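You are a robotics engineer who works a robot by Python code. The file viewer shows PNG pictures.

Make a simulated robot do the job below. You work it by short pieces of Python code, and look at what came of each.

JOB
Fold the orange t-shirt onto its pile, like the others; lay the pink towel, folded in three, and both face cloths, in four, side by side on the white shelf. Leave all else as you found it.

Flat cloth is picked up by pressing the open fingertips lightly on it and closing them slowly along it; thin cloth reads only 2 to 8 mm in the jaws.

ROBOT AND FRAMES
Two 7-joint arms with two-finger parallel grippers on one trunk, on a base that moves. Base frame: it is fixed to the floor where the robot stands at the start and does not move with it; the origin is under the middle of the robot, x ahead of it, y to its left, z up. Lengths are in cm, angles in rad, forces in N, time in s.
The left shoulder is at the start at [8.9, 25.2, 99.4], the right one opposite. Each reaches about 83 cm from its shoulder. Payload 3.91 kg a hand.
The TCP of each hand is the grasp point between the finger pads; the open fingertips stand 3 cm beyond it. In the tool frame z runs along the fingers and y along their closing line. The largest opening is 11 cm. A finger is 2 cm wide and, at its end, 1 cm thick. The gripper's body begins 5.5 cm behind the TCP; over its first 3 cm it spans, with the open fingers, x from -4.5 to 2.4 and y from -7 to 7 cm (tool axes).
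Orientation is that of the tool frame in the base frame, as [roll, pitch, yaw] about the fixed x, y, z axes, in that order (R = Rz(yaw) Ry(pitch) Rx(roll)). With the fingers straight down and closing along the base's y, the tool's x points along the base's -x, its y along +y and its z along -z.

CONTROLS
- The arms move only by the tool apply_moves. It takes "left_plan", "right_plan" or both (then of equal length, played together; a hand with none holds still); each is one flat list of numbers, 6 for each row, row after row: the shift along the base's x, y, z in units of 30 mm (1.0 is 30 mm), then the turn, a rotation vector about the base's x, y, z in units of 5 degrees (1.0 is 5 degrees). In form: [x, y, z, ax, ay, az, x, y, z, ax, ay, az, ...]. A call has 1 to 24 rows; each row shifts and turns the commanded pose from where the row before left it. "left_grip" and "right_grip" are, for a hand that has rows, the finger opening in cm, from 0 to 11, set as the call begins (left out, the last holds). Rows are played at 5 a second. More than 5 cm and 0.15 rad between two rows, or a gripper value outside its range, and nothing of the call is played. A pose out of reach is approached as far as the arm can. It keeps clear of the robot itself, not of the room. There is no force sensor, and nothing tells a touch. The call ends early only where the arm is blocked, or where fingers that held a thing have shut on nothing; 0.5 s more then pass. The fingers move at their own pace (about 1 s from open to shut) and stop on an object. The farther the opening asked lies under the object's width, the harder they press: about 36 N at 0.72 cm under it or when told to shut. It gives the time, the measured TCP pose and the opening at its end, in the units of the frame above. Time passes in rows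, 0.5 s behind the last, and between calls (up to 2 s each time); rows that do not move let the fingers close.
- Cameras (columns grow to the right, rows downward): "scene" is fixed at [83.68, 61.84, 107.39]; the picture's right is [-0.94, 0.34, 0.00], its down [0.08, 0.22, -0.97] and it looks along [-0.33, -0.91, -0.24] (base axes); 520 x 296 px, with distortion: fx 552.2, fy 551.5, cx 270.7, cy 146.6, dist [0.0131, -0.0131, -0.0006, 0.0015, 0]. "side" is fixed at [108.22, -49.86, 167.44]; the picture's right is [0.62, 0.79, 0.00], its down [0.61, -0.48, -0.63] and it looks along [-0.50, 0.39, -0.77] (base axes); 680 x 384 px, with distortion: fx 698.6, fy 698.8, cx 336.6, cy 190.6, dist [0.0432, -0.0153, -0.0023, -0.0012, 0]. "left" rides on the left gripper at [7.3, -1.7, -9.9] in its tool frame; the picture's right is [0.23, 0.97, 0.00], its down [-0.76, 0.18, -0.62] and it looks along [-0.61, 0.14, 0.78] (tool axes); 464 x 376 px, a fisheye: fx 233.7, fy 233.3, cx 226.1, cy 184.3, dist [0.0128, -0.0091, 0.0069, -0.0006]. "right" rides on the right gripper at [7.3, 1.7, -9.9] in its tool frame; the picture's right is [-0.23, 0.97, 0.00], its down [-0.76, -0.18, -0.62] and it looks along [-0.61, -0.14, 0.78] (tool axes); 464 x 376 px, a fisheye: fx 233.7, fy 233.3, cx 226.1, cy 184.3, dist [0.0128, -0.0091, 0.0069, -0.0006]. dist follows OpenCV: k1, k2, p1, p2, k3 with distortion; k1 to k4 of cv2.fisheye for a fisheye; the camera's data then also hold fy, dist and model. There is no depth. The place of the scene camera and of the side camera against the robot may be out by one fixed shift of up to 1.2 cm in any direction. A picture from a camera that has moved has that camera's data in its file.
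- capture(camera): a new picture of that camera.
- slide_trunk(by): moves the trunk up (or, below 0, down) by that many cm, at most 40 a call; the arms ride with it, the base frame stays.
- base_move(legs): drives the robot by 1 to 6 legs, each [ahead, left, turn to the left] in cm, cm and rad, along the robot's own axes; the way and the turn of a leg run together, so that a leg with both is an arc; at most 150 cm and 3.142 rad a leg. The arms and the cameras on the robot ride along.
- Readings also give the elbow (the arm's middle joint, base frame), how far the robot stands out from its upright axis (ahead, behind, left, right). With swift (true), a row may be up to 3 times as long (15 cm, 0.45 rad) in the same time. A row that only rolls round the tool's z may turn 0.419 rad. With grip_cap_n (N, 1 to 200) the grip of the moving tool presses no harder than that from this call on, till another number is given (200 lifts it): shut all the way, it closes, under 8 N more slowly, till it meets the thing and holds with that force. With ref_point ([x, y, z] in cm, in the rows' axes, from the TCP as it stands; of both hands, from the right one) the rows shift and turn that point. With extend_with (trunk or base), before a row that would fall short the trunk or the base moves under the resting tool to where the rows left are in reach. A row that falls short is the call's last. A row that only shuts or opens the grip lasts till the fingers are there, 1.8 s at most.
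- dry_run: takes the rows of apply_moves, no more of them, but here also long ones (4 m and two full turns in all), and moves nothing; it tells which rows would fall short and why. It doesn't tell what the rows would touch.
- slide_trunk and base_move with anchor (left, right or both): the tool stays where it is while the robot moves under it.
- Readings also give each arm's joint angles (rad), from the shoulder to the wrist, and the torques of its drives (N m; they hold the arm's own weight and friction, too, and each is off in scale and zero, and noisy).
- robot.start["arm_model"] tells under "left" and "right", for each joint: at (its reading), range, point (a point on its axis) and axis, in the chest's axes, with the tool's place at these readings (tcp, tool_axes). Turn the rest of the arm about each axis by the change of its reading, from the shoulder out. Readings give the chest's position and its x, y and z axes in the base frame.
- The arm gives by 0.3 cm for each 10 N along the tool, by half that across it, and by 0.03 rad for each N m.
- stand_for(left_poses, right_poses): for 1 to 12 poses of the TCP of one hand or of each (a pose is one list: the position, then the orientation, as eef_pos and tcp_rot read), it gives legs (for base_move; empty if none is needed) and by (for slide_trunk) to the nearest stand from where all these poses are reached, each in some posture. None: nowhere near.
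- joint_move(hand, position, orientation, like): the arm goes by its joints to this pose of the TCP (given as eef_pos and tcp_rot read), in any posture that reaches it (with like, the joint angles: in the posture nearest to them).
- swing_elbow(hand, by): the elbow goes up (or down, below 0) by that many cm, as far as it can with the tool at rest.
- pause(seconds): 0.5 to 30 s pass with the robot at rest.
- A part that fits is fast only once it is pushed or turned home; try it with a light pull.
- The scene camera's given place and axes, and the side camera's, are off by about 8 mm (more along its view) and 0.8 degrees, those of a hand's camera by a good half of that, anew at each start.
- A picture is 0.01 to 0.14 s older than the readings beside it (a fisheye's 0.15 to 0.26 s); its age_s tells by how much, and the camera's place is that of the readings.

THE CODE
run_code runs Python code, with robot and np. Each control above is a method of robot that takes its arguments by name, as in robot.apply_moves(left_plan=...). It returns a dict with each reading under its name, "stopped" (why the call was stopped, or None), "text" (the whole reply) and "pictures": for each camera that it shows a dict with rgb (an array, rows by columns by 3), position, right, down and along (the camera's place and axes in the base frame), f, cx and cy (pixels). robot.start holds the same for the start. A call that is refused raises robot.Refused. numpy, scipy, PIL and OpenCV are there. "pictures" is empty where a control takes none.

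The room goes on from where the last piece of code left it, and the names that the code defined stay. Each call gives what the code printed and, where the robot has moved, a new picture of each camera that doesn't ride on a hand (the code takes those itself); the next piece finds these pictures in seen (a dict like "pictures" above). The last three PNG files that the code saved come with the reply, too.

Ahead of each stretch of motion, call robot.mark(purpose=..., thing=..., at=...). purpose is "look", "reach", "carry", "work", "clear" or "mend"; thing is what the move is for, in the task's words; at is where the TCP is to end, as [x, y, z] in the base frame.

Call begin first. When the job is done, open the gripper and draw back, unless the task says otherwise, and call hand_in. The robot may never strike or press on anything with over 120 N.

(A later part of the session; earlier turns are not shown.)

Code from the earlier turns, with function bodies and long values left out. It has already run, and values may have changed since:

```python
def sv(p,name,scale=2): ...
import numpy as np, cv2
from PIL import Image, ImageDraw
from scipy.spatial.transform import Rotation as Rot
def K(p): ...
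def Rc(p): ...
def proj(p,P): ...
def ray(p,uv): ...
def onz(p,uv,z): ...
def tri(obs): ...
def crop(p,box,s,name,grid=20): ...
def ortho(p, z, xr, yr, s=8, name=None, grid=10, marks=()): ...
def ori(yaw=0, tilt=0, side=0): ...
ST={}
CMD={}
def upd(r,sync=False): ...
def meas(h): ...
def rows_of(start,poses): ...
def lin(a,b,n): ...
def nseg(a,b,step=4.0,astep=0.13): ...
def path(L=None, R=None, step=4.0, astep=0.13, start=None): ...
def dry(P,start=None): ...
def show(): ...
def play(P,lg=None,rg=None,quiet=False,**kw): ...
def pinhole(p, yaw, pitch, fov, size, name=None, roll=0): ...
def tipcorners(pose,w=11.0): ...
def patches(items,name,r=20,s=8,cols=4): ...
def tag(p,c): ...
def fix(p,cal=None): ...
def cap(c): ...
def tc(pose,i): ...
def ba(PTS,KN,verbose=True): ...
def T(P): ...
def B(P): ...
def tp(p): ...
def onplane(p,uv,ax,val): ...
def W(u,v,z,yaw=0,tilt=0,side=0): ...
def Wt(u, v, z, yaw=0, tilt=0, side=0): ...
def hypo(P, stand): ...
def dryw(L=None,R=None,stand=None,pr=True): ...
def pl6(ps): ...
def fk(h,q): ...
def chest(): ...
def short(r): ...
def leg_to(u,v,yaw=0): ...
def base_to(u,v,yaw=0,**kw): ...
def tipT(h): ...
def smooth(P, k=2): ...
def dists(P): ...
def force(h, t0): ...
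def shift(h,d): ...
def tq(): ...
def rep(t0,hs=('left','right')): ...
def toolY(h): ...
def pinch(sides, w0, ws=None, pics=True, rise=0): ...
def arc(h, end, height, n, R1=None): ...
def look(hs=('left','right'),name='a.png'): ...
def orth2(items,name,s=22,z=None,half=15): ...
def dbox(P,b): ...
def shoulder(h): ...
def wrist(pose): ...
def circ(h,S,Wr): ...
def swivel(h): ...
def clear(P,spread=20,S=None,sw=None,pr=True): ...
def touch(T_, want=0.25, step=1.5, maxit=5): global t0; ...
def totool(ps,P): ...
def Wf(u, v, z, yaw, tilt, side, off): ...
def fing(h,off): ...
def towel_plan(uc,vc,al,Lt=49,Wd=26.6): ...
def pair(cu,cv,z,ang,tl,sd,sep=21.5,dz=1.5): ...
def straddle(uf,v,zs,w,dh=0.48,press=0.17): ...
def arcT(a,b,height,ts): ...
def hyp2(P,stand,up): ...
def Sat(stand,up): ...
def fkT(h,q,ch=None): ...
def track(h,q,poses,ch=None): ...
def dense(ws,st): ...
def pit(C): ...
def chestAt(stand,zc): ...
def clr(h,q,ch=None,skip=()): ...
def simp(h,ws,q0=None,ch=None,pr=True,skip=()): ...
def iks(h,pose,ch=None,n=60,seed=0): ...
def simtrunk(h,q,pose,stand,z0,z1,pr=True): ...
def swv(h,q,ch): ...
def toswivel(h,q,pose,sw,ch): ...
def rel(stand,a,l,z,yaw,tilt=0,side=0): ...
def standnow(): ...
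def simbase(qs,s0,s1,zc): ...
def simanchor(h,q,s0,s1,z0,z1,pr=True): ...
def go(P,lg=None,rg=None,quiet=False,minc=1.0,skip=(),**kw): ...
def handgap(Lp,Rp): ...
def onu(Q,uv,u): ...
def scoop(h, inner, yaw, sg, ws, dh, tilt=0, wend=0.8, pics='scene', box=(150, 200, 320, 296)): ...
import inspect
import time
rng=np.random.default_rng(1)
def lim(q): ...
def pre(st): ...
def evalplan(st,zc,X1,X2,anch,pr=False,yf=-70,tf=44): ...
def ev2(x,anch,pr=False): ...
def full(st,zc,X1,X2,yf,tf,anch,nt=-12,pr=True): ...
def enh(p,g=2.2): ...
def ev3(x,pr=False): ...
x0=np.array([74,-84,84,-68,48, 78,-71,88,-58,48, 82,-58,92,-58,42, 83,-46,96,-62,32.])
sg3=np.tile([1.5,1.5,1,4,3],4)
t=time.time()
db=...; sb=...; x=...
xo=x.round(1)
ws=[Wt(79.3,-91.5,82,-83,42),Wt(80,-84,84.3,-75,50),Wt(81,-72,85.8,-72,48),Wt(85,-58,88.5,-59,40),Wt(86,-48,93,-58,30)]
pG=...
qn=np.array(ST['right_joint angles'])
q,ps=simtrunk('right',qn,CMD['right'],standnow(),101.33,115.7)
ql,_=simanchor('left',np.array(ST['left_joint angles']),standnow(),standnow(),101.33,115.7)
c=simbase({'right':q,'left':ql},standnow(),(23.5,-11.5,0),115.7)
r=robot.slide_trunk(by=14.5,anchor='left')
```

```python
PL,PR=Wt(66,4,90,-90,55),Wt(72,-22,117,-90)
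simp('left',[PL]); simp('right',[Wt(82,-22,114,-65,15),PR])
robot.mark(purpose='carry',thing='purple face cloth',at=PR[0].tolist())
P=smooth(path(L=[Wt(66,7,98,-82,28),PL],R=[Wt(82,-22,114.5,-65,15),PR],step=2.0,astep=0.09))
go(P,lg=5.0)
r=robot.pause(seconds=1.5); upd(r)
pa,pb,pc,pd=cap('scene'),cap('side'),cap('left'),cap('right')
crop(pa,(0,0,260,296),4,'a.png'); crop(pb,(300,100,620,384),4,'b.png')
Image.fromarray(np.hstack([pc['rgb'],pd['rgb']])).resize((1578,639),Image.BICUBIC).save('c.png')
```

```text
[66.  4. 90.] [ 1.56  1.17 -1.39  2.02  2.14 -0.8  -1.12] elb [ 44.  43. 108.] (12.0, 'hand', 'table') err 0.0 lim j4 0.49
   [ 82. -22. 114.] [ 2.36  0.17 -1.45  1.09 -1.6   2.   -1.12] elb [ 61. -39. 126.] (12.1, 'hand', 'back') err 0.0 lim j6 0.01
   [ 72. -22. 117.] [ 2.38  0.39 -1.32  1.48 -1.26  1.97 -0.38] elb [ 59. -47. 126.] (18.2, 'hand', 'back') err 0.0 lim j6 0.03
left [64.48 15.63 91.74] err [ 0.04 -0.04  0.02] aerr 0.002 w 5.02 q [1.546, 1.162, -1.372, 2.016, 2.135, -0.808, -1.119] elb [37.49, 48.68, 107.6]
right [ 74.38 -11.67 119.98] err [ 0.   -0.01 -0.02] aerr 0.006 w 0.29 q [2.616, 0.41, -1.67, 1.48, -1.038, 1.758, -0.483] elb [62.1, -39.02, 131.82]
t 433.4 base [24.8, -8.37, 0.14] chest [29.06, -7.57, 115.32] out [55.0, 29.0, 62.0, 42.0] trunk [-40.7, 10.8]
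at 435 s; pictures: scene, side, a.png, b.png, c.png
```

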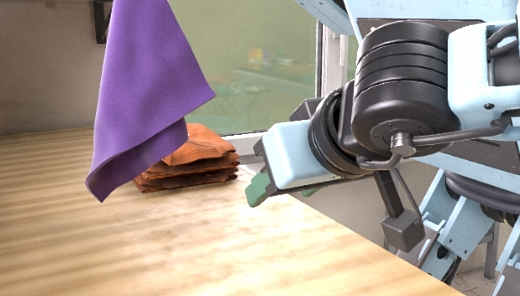

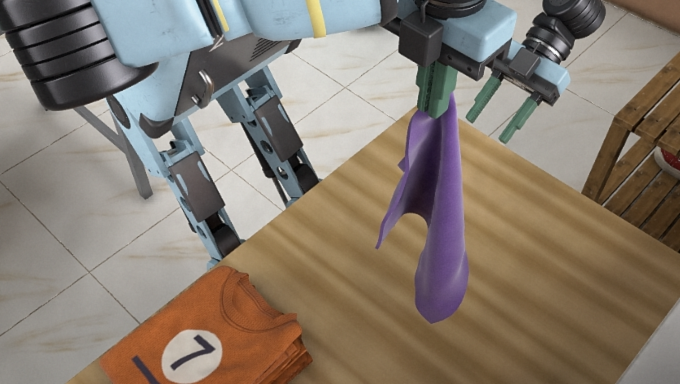

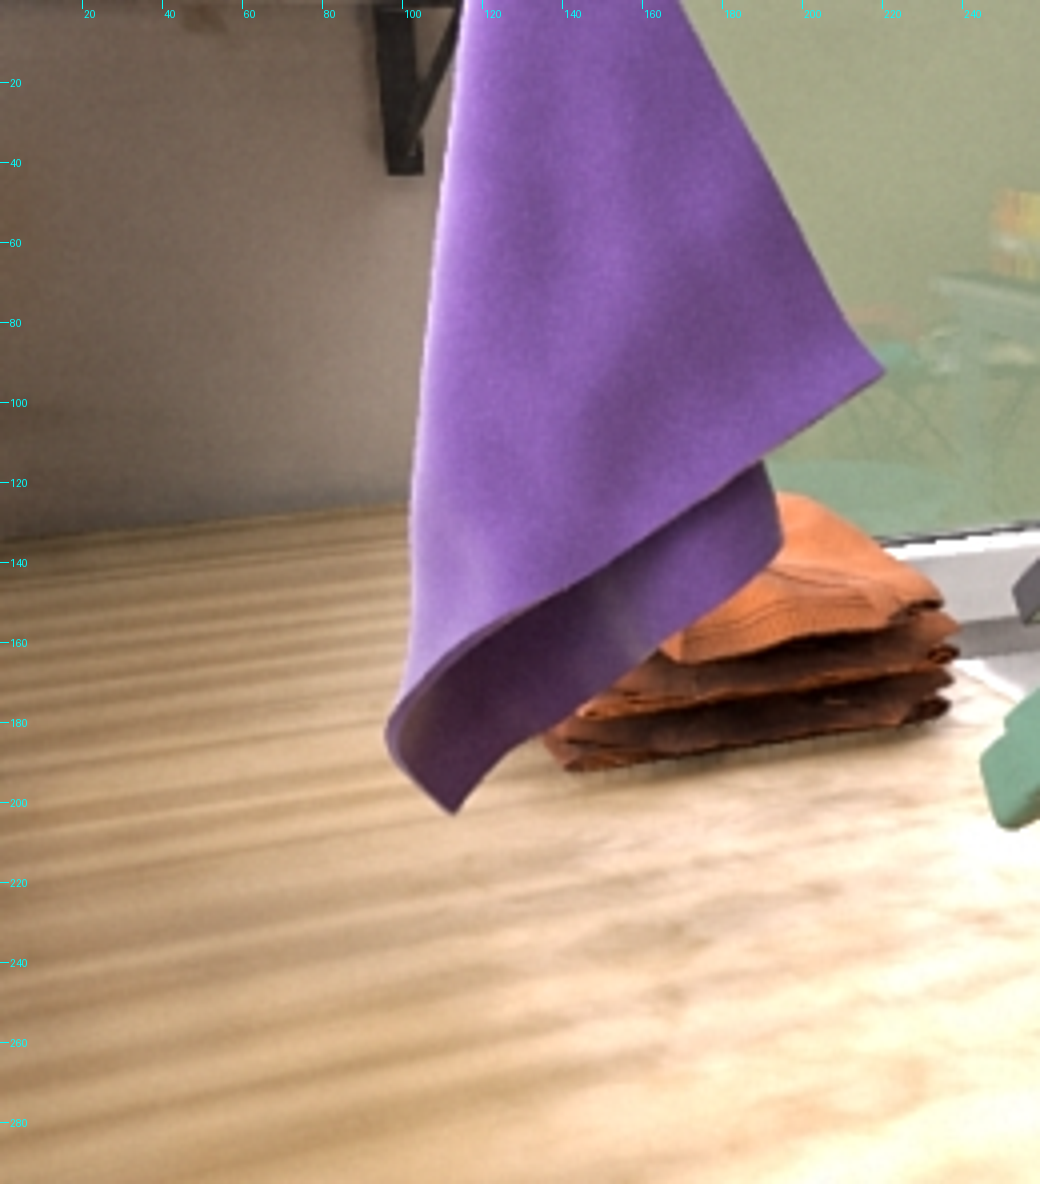

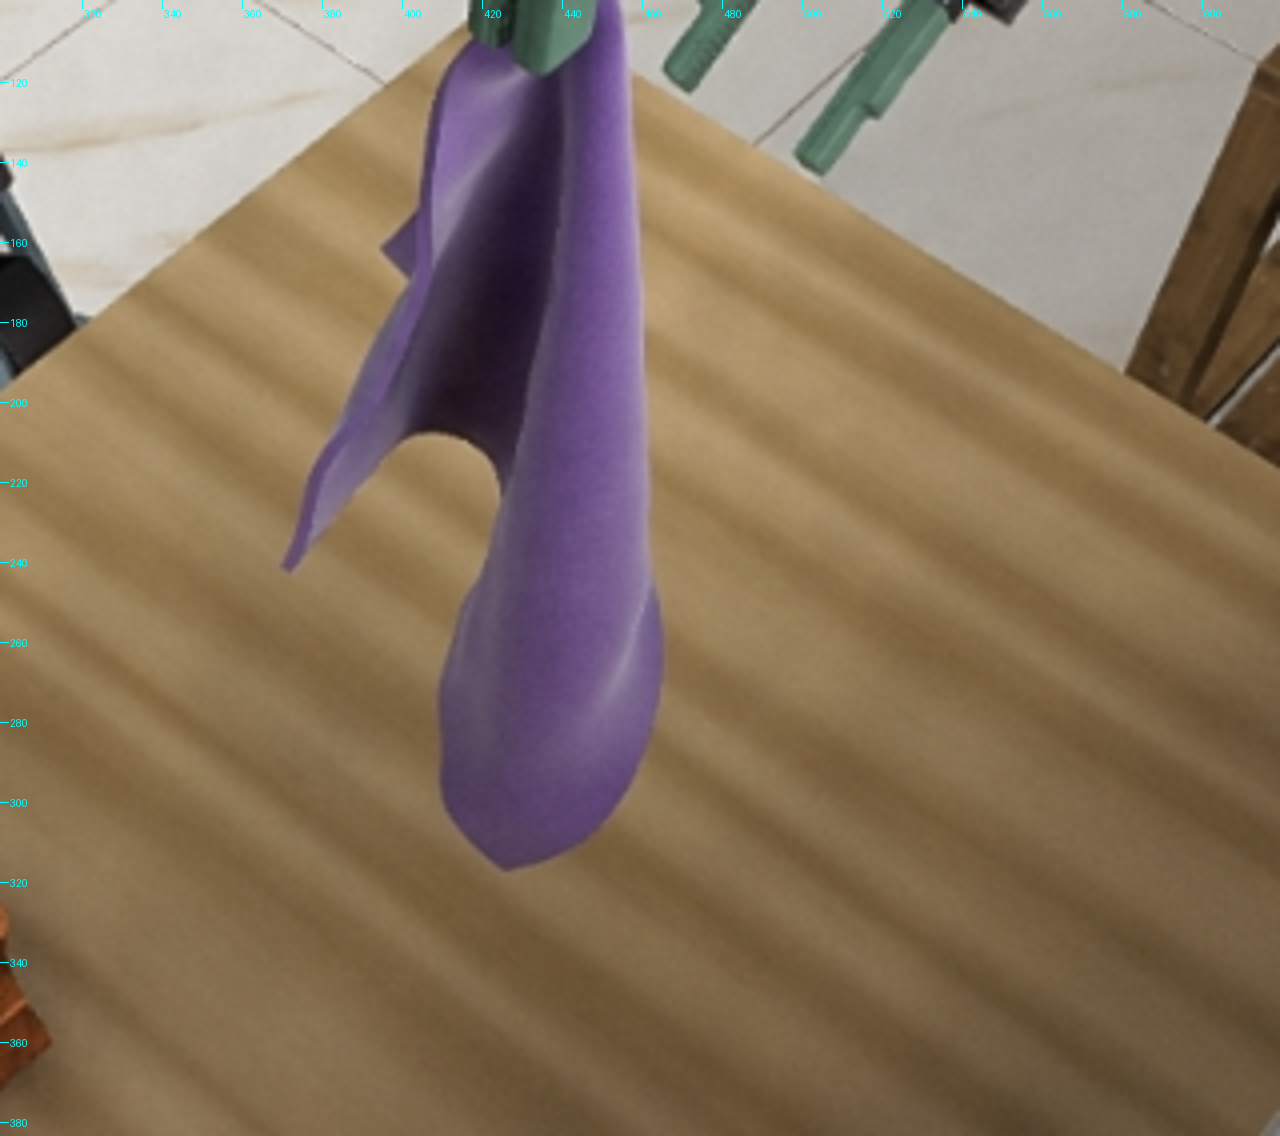

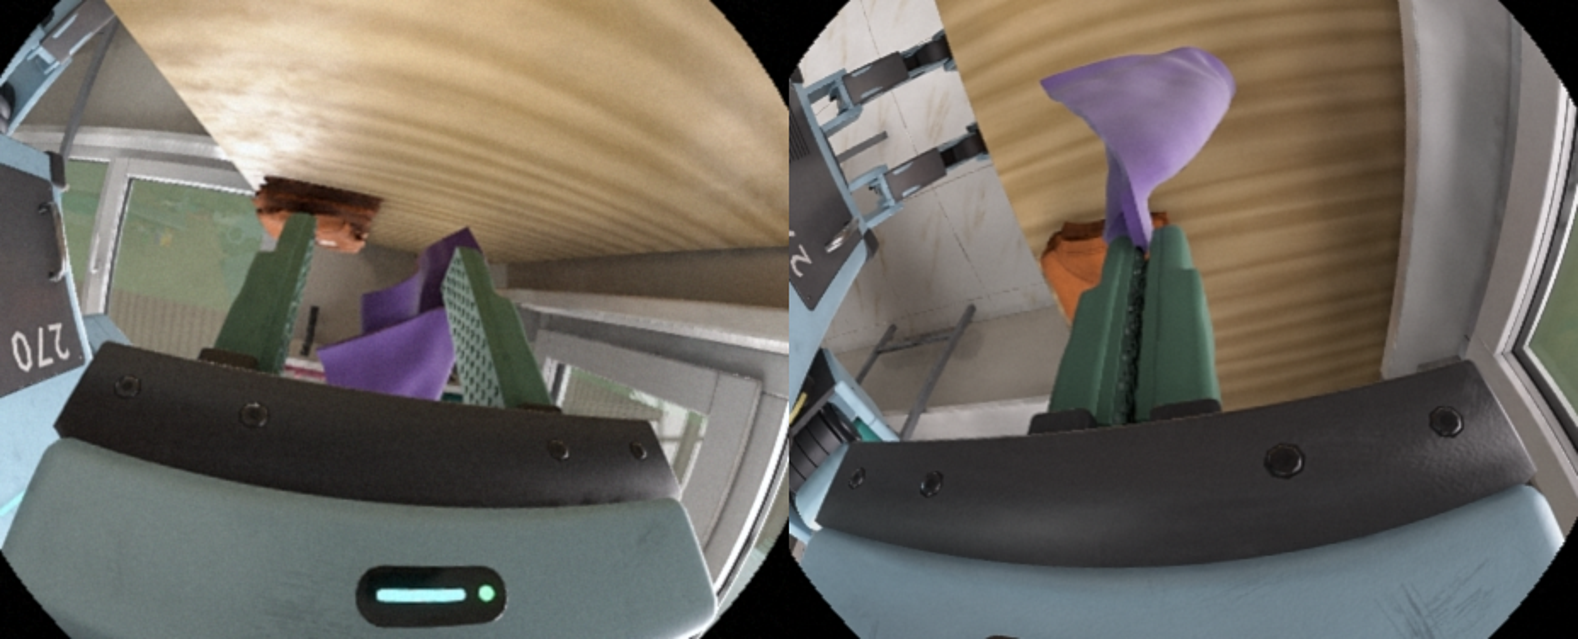

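```python
a_,b_,c_,d_=map(tp,(pa,pb,pc,pd))
A,res=tri([(a_,(220.5,92)),(b_,(394.5,161.5)),(c_,(187,204.7)),(d_,(148.3,48.2))]); print('A',A,res)
print('A2',tri([(c_,(187,204.7)),(d_,(148.3,48.2))]),tri([(a_,(220.5,92)),(b_,(394.5,161.5))]))
Bt,res=tri([(a_,(112.5,202.5)),(b_,(425.5,317)),(c_,(275.3,134))]); print('bottom',Bt,res)
for uv in [(371,242)]:
    r_=ray(b_,uv)[0]
    for z in (92,94,96): print(z,onz(b_,uv,z).round(1),proj(a_,onz(b_,uv,z)).round(),proj(c_,onz(b_,uv,z)).round())
print(np.linalg.norm(A-tipT('right')),np.linalg.norm(Bt-tipT('right')))
crop(pc,(160,120,300,245),8,'a.png',10); crop(pd,(135,15,275,160),8,'b.png',10)
```

```text
A [ 64.03 -15.78  97.34] [0.24 0.11 0.22 0.26]
A2 (array([ 63.96, -15.59,  97.14]), array([0.15, 0.15])) (array([ 64.09, -16.  ,  97.51]), array([0.03, 0.03]))
bottom [ 77.71 -23.57  82.07] [0.36 0.14 0.39]
92 [[ 68.2 -24.9  92. ]] [[171. 123.]] [[215. 174.]]
94 [[ 69. -26.  94.]] [[162. 109.]] [[217. 185.]]
96 [[ 69.9 -27.   96. ]] [[154.  95.]] [[219. 195.]]
22.08122893256172 35.399750861383744
at 435 s; pictures: a.png, b.png
```

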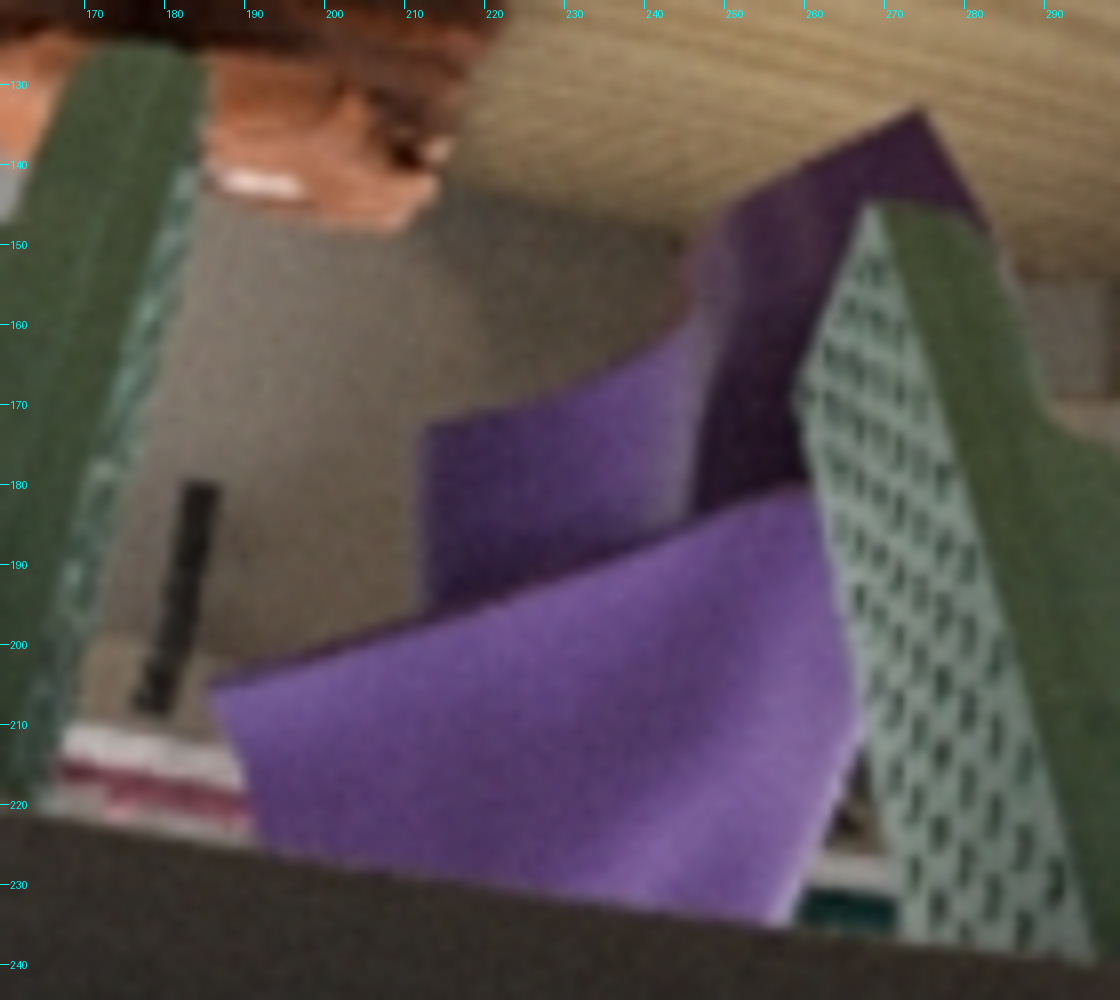

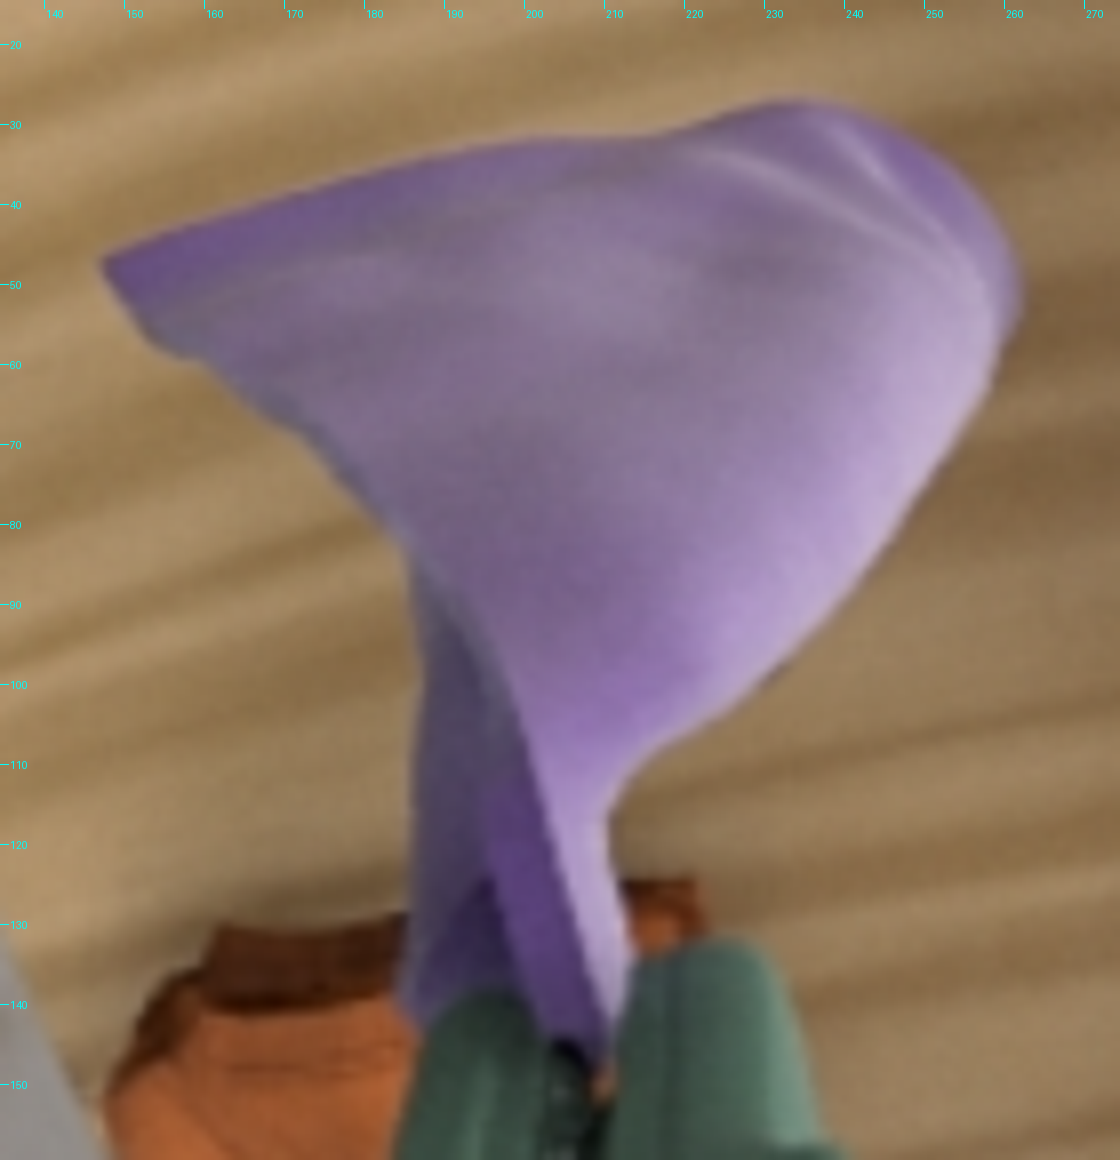

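```python
def curve3(p1,c1,p2,c2):
    c2=np.array(c2,float); tt=np.linspace(0,len(c2)-1,200); C=np.c_[np.interp(tt,range(len(c2)),c2[:,0]),np.interp(tt,range(len(c2)),c2[:,1])]
    out=[]
    for uv in c1:
        rs=[tri([(p1,uv),(p2,tuple(w))]) for w in C]; i=int(np.argmin([r_[1][0] for r_ in rs])); out.append(rs[i][0]); print(uv,rs[i],i)
    return np.array(out)
lo=curve3(a_,[(220.5,92),(205,103),(190,113.5),(160,134)],d_,[(147,47),(170,38.5),(200,31.5),(230,27)])
up=curve3(a_,[(211,78),(200,57),(190,38),(170,0)],d_,[(147,47),(153,57),(170,67),(185,83),(197,100)])
```

```text
(220.5, 92) (array([ 64.34, -15.36,  97.63]), array([0., 0.])) 10
(205, 103) (array([ 66.61, -15.27,  96.34]), array([0.01, 0.01])) 63
(190, 113.5) (array([ 68.65, -15.41,  95.1 ]), array([0.01, 0.01])) 100
(160, 134) (array([ 72.7 , -15.72,  92.73]), array([0.01, 0.01])) 168
(211, 78) (array([ 64.94, -17.1 ,  99.31]), array([0., 0.])) 56
(200, 57) (array([ 66.28, -17.45, 102.12]), array([0.01, 0.01])) 70
(190, 38) (array([ 67.47, -17.8 , 104.58]), array([0., 0.])) 87
(170, 0) (array([ 69.64, -18.8 , 109.34]), array([0.01, 0.01])) 133
at 435 s; pictures: none, as the robot has not moved
```

```python
rho=-50; Rz_=Rot.from_euler('z',rho,degrees=True); tip0=tipT('right'); tip1=np.array([68,-22,117.])
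A0=np.array([64.1,-15.6,97.3]); e_lo=np.array([0.86,-0.03,-0.51]); e_up=np.array([0.40,-0.28,0.87])
A1=tip1+Rz_.apply(A0-tip0); lo1,up1=Rz_.apply(e_lo),Rz_.apply(e_up)
tgt=A1+2.1*lo1+1.5*up1; yawL=-10+rho
Rl=ori(yawL,75,0); zdir=Rl.apply([0,0,1]); preL=tgt-7.0*zdir; print(A1,tgt,preL)
PL=Wt(*preL,yawL,75); PR=Wt(*tip1,-90+rho)
simp('left',[PL,Wt(*tgt,yawL,75)]); simp('right',[PR])
robot.mark(purpose='reach',thing='purple face cloth',at=Wt(*tgt,yawL,75)[0].tolist())
P=path(L=[PL],R=[PR],step=1.5,astep=0.065); print(len(P['left']))
go(P,lg=4.0)
r=robot.pause(seconds=1.0); upd(r)
pa,pb,pc,pd=cap('scene'),cap('side'),cap('left'),cap('right')
Image.fromarray(np.hstack([pc['rgb'],pd['rgb']])).resize((1578,639),Image.BICUBIC).save('c.png')
for p in (pa,pb,pc,pd): print(proj(tp(p),A1[None]).round(1))
```

```text
[ 67.84200238 -11.83215191  97.32997464] [ 69.0185499  -13.98572125  97.56397464] [65.63780951 -8.13010713 99.37570796]
   [66. -8. 99.] [ 1.25  0.96 -1.11  2.45  0.55 -0.54  0.61] elb [ 46.  39. 101.] (11.6, 'hand', 'table') err 0.0 lim j4 0.06
   [ 69. -14.  98.] [ 1.28  0.72 -1.15  2.28  0.49 -0.61  0.59] elb [50. 34. 97.] (13.2, 'hand', 'table') err 0.0 lim j4 0.23
   [ 68. -22. 117.] [ 2.76  0.45 -1.8   1.64 -0.91  1.65  0.44] elb [ 53. -49. 135.] (21.2, 'elbow', 'towel') err 0.0 lim j1 0.21
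14
left [ 64.32   3.36 100.17] err [-0.02 -0.1   0.02] aerr 0.005 w 4.03 q [1.278, 0.963, -1.129, 2.457, 0.536, -0.539, 0.63] elb [40.0, 45.49, 100.78]
right [ 70.46 -12.24 119.97] err [ 0.04 -0.02 -0.03] aerr 0.005 w 0.29 q [2.752, 0.457, -1.778, 1.644, -0.923, 1.653, 0.445] elb [59.61, -40.9, 134.5]
t 438.7 base [24.8, -8.37, 0.14] chest [29.1, -7.53, 115.18] out [54.0, 29.0, 58.0, 44.0] trunk [-40.7, 10.8]
[[205.9 100.1]]
[[435.9 159.7]]
[[229.8 110.2]]
[[150.   49.3]]
at 440 s; pictures: scene, side, c.png
```

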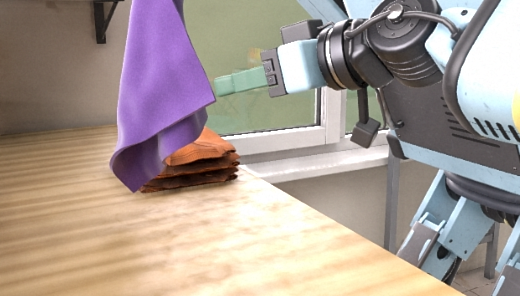

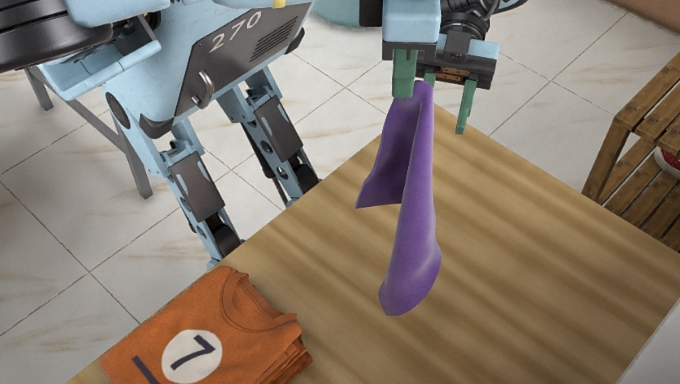

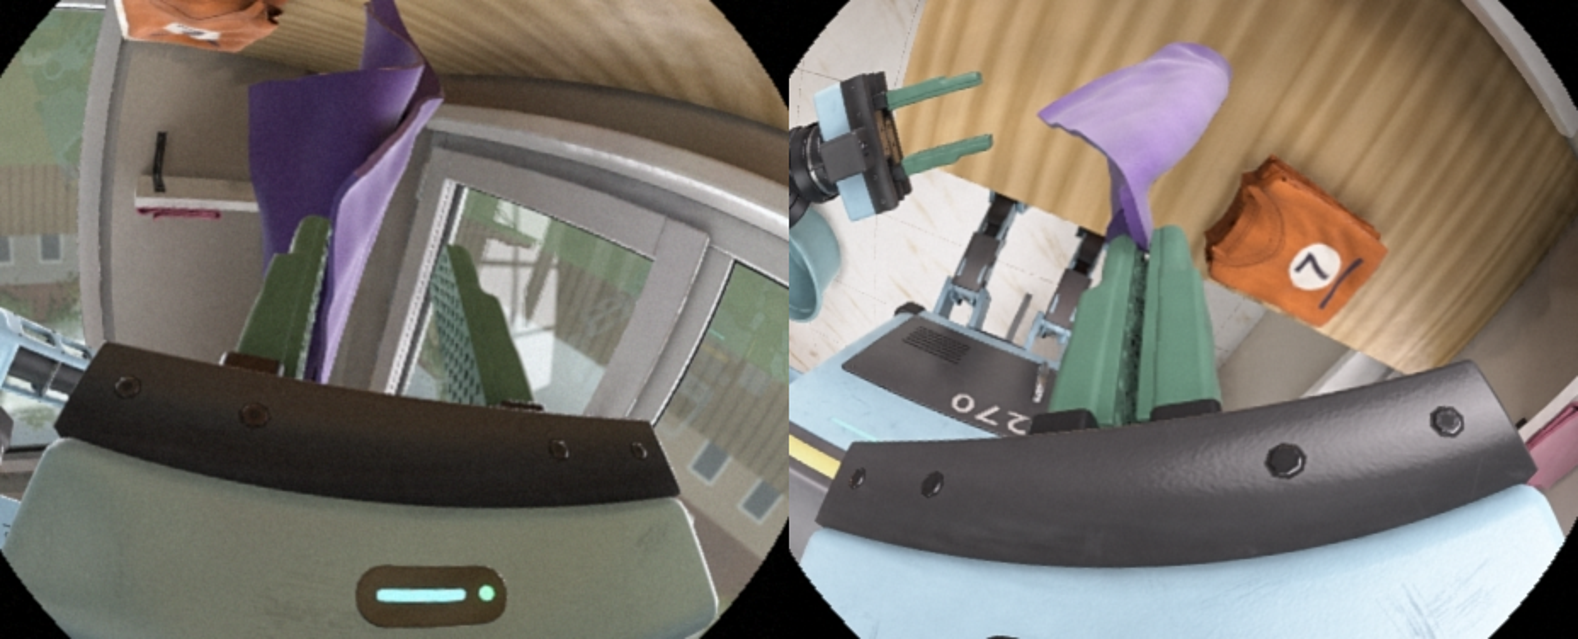

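```python
pa2,pc2,pd2=cap('scene'),cap('left'),cap('right')
def zoom(p,box,s): return np.array(Image.fromarray(p['rgb']).crop(box).resize(((box[2]-box[0])*s,(box[3]-box[1])*s),Image.BICUBIC))
crop(pa2,(160,40,280,150),8,'a.png',10); crop(pc2,(170,40,290,170),7,'b.png',10); crop(pd2,(50,20,230,120),7,'c.png',10)
print([np.abs(x['rgb'].astype(int)-y['rgb']).mean() for x,y in ((pa,pa2),(pc,pc2),(pd,pd2))])
```

```text
[2.216985013860014, 19.6623161989484, 4.793143571166544]
at 442 s; pictures: a.png, b.png, c.png
```

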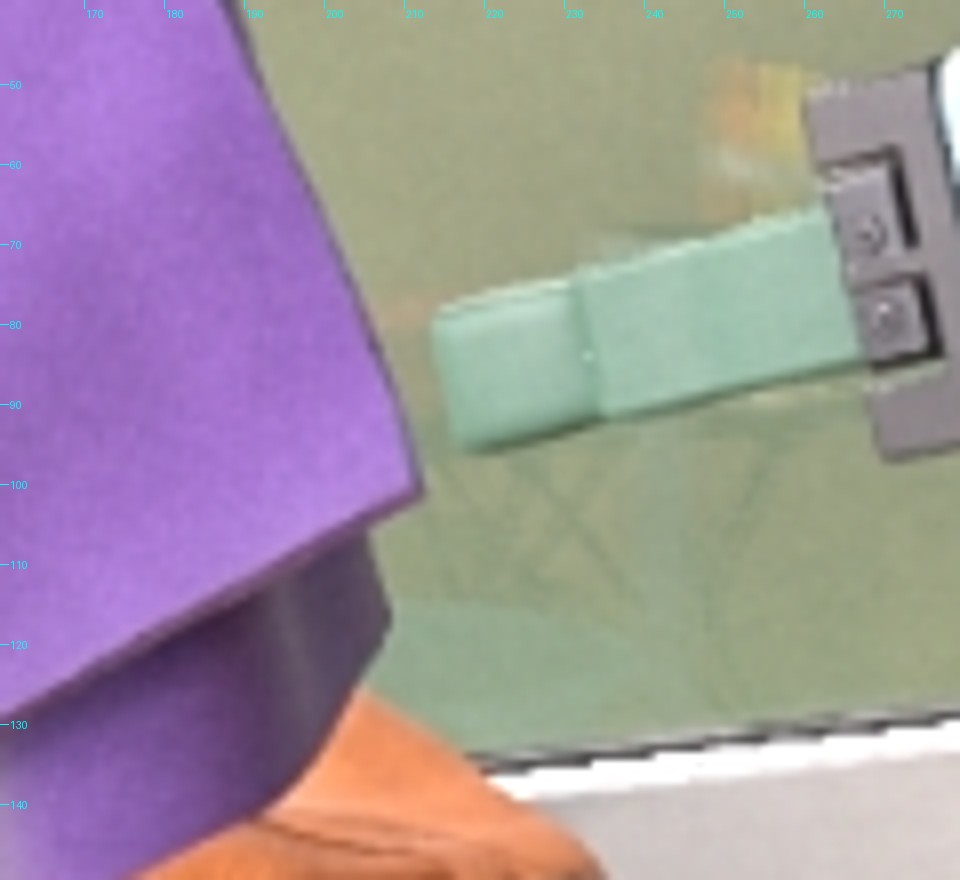

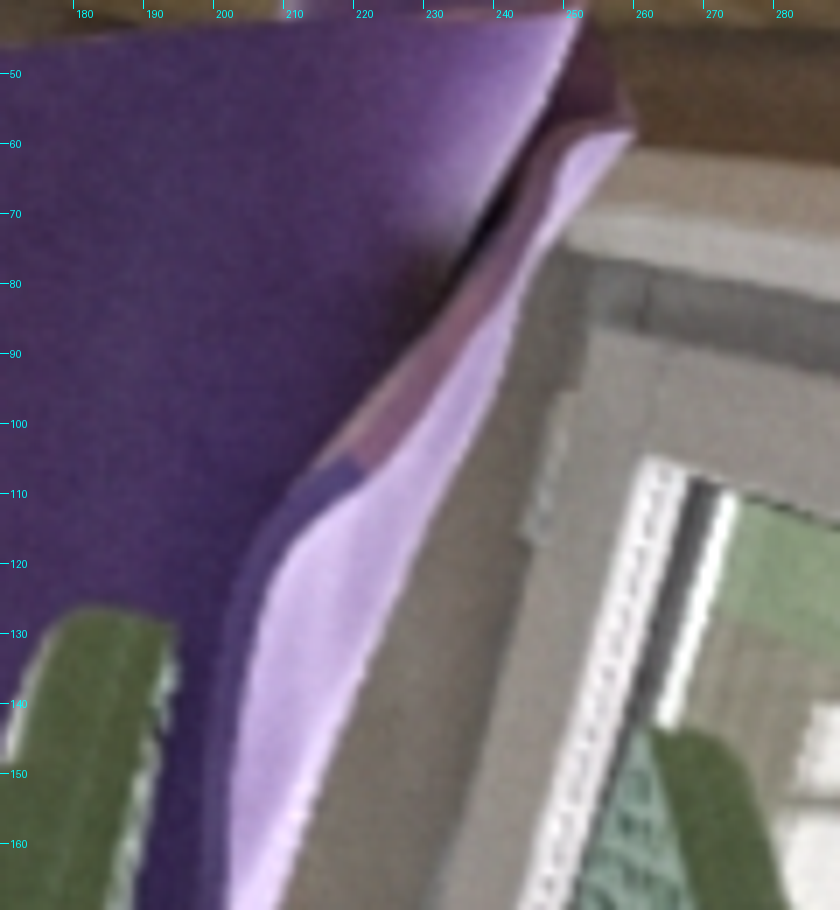

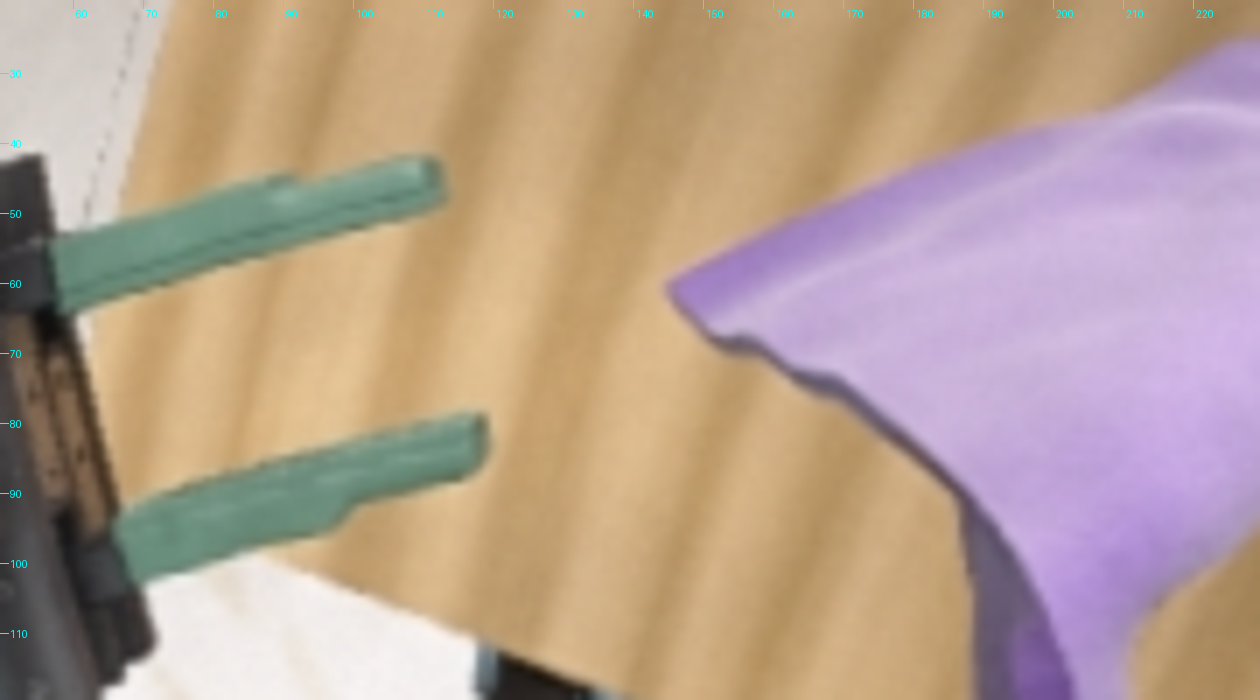

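```python
a_,c_,d_=map(tp,(pa2,pc2,pd2))
def inT(h,X):
    p,R=meas(h); return R.inv().apply(B(X)-p).round(2)
for obs in ([(a_,(212.3,101)),(c_,(221,106))],[(c_,(221,106)),(d_,(145,60.5))],[(a_,(212.3,101)),(c_,(221,106)),(d_,(145,60.5))]):
    X,res=tri(obs); print(X,res,inT('left',X))
# bias of the fixed camera: left finger tip as seen vs told
p,R=meas('left')
for y in (-2.5,2.5):
    for x in (-1,1): print(x,y,proj(a_,T(p+R.apply([x,y,3]))[None]).round(1),proj(d_,T(p+R.apply([x,y,3]))[None]).round(1))
u1=curve3(a_,[(207,84),(200,67)],c_,[(221,106),(211,113),(205,121),(201,140),(200,170)]); print([inT('left',x) for x in u1])
l1=curve3(a_,[(200,107.5),(190,113)],d_,[(145,60.5),(170,47),(195,38.5)]); print([inT('left',x) for x in l1])
```

```text
[ 66.98 -11.88  97.13] [0.02 0.02] [ 1.19 -0.62  7.3 ]
[ 66.35 -11.51  97.1 ] [0.32 0.32] [ 1.38 -0.98  6.69]
[ 66.65 -11.75  97.19] [0.36 0.23 0.53] [ 1.2  -0.84  7.02]
-1 -2.5 [[244.4  75.8]] [[117.3  77.8]]
1 -2.5 [[248.   91.8]] [[119.7  75. ]]
-1 2.5 [[220.  80.]] [[110.1  40.3]]
1 2.5 [[223.8  97. ]] [[113.   39.7]]
(207, 84) (array([ 66.91, -13.68,  99.05]), array([0., 0.])) 109
(200, 67) (array([ 67.47, -14.52, 101.14]), array([0., 0.])) 158
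[array([-1.06, -1.57,  8.28]), array([-3.34, -1.49,  8.71])]
(200, 107.5) (array([ 68.06, -13.35,  96.18]), array([0.01, 0.01])) 72
(190, 113) (array([ 69.08, -14.27,  95.4 ]), array([0., 0.])) 113
[array([ 1.64, -0.42,  9.29]), array([ 2.06,  0.01, 10.76])]
at 442 s; pictures: none, as the robot has not moved
```

```python
p,R=CMD['left']; G=(p+R.apply([0.3,-0.75,6.15]),R); mid=(p+R.apply([0.2,-0.7,3.0]),R)
go(path(L=[mid,G],step=1.1),quiet=True)
pa2,pc2,pd2=cap('scene'),cap('left'),cap('right')
crop(pa2,(150,40,280,150),8,'a.png',10); crop(pc2,(160,80,300,230),6,'b.png',10); crop(pd2,(80,20,230,120),7,'c.png',10)
```

```text
at 445 s; pictures: scene, side, a.png, b.png, c.png
```

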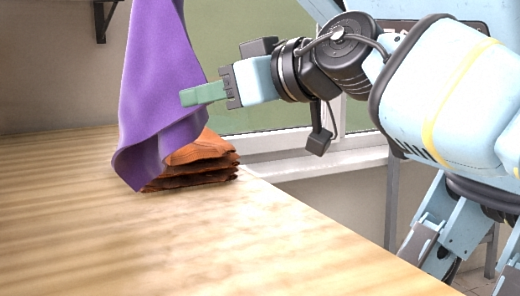

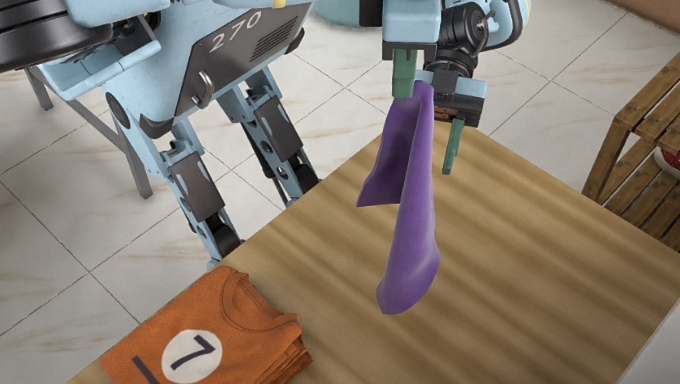

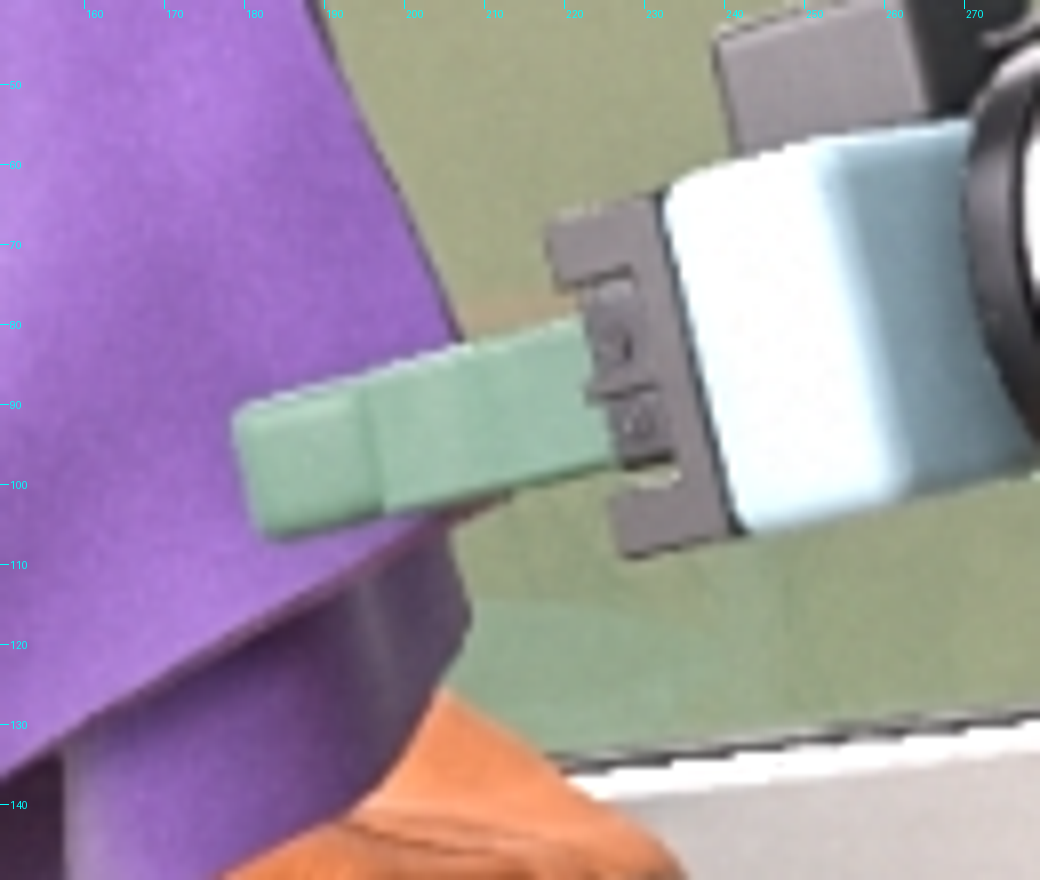

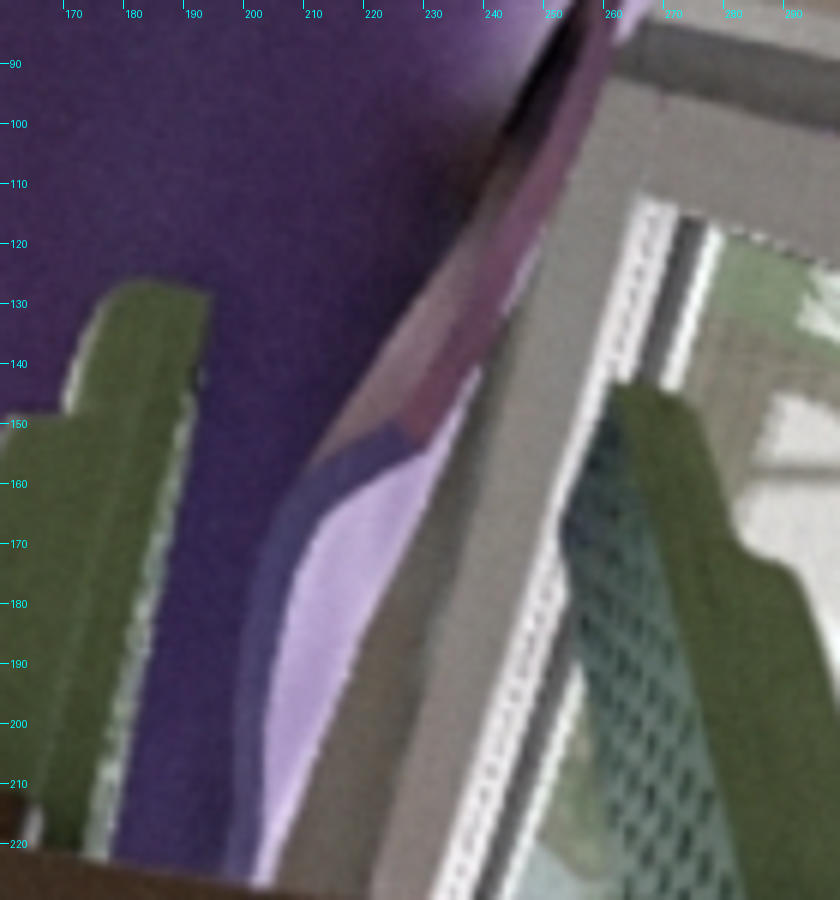

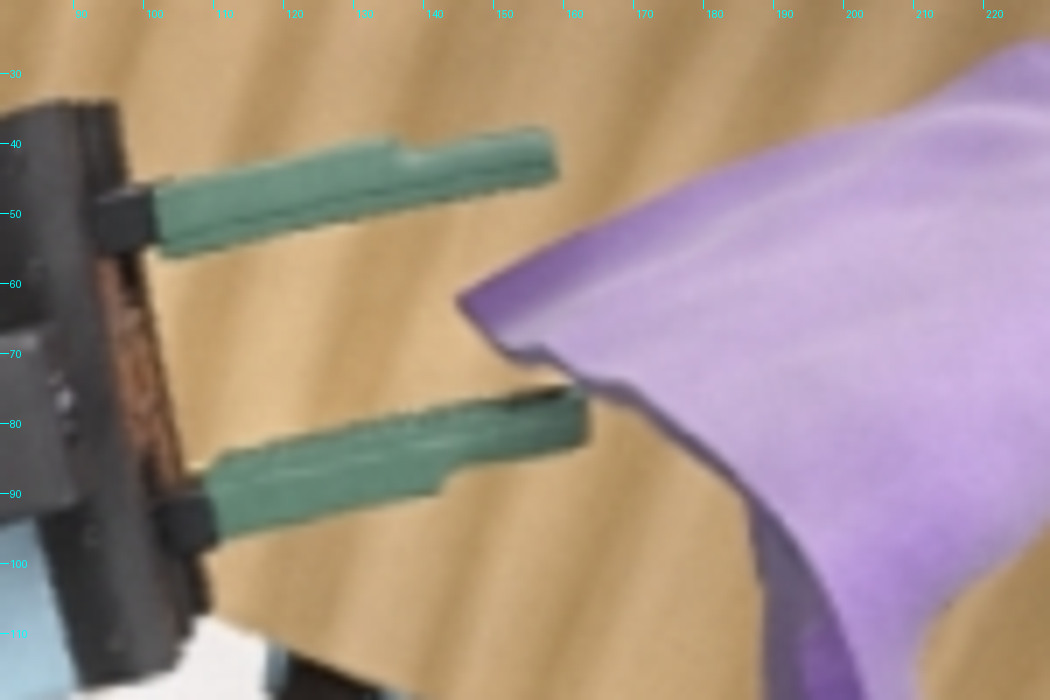

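```python
robot.mark(purpose='work',thing='purple face cloth',at=Wt(64,2.5,107,-90,20)[0].tolist())
play({'left':[CMD['left']]},lg=0,quiet=True); print(ST['left_gripper_width'])
tl,tr_=tipT('left'),tipT('right'); d=tl-tr_; print(tl,tr_,np.linalg.norm(d))
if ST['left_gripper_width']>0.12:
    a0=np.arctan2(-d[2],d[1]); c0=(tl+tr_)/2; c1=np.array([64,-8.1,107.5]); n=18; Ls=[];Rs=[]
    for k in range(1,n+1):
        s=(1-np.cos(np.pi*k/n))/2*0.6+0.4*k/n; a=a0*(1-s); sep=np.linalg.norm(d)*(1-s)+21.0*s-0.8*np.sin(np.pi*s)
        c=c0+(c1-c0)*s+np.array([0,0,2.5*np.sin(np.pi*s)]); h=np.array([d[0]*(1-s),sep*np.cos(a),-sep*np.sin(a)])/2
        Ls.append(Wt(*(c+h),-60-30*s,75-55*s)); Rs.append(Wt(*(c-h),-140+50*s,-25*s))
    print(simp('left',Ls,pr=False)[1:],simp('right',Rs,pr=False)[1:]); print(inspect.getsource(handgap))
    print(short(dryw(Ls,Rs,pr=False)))
```

```text
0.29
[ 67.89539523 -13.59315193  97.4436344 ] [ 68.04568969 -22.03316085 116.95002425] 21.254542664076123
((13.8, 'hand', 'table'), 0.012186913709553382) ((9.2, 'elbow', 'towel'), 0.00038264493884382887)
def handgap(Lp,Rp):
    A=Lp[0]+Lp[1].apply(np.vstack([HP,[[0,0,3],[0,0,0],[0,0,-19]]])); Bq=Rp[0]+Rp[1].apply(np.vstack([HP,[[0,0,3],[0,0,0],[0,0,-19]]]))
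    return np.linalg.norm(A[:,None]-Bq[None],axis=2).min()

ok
at 446 s; pictures: scene, side
```

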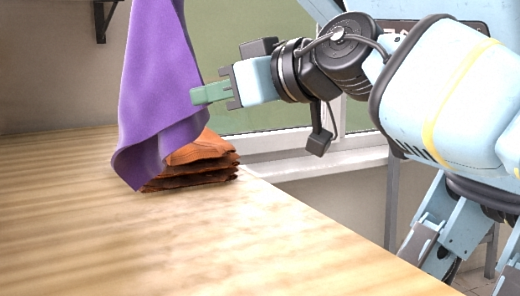

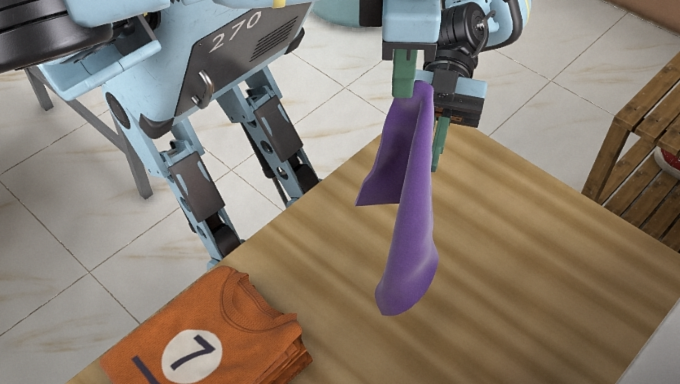

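```python
print(min(handgap(a,b) for a,b in zip(Ls,Rs)))
simp('right',Rs[2::3]); simp('left',Ls[2::3])
go({'left':Ls,'right':Rs})
r=robot.pause(seconds=0.8); upd(r)
pa,pb,pc,pd=cap('scene'),cap('side'),cap('left'),cap('right')
crop(pa,(100,0,360,296),4,'a.png'); crop(pb,(280,0,620,340),3,'b.png')
Image.fromarray(np.hstack([pc['rgb'],pd['rgb']])).resize((1578,639),Image.BICUBIC).save('c.png')
```

```text
16.491851492006294
   [ 68. -22. 117.] [ 2.75  0.49 -1.75  1.69 -0.94  1.63  0.38] elb [ 53. -50. 134.] (20.9, 'elbow', 'towel') err 0.0 lim j1 0.22
   [ 67. -22. 117.] [ 2.73  0.55 -1.71  1.78 -0.97  1.57  0.27] elb [ 53. -52. 133.] (19.0, 'elbow', 'towel') err 0.0 lim j1 0.23
   [ 66. -21. 115.] [ 2.68  0.63 -1.66  1.88 -1.01  1.48  0.13] elb [ 52. -54. 132.] (16.2, 'elbow', 'towel') err 0.0 lim j1 0.29
   [ 65. -21. 113.] [ 2.59  0.69 -1.63  1.98 -1.04  1.36 -0.02] elb [ 53. -56. 129.] (13.1, 'elbow', 'towel') err 0.0 lim j1 0.37
   [ 64. -19. 110.] [ 2.5   0.73 -1.62  2.04 -1.08  1.26 -0.16] elb [ 53. -57. 126.] (10.6, 'elbow', 'towel') err 0.0 lim j1 0.47
   [ 64. -19. 108.] [ 2.43  0.74 -1.62  2.07 -1.09  1.2  -0.26] elb [ 54. -57. 125.] (9.2, 'elbow', 'towel') err 0.0 lim j4 0.45
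   [ 67. -11.  99.] [ 1.46  0.84 -1.23  2.35  0.73 -0.63  0.53] elb [ 51.  36. 102.] (14.6, 'hand', 'table') err 0.0 lim j4 0.16
   [ 67.  -8. 102.] [ 1.74  0.94 -1.3   2.34  1.23 -0.7   0.28] elb [ 51.  39. 109.] (17.3, 'hand', 'table') err 0.0 lim j4 0.17
   [ 66.  -4. 104.] [ 1.92  0.97 -1.28  2.27  1.67 -0.94 -0.01] elb [ 51.  39. 113.] (22.6, 'hand', 'table') err 0.0 lim j4 0.25
   [ 65.  -1. 106.] [ 2.04  0.94 -1.26  2.18  1.86 -1.21 -0.16] elb [ 52.  39. 116.] (28.2, 'hand', 'table') err 0.0 lim j4 0.34
   [ 64.   1. 107.] [ 2.13  0.9  -1.27  2.12  1.93 -1.42 -0.24] elb [ 52.  38. 117.] (32.7, 'hand', 'table') err 0.0 lim j4 0.39
   [ 64.   2. 108.] [ 2.17  0.87 -1.28  2.09  1.96 -1.53 -0.27] elb [ 53.  37. 119.] (33.4, 'upper', 'table') err 0.0 lim j4 0.42
left [ 62.86  12.46 110.25] err [-0.02  0.07 -0.07] aerr 0.002 w 0.29 q [2.162, 0.869, -1.286, 2.094, 1.951, -1.524, -0.278] elb [47.2, 44.21, 118.61]
right [ 66.23 -10.64 110.16] err [ 0.07  0.04 -0.06] aerr 0.002 w 0.29 q [2.365, 0.737, -1.55, 2.066, -1.133, 1.243, -0.236] elb [61.99, -48.7, 123.4]
t 449.7 base [24.79, -8.37, 0.14] chest [29.04, -7.56, 115.37] out [47.0, 29.0, 56.0, 52.0] trunk [-40.7, 10.8]
at 451 s; pictures: scene, side, a.png, b.png, c.png
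```

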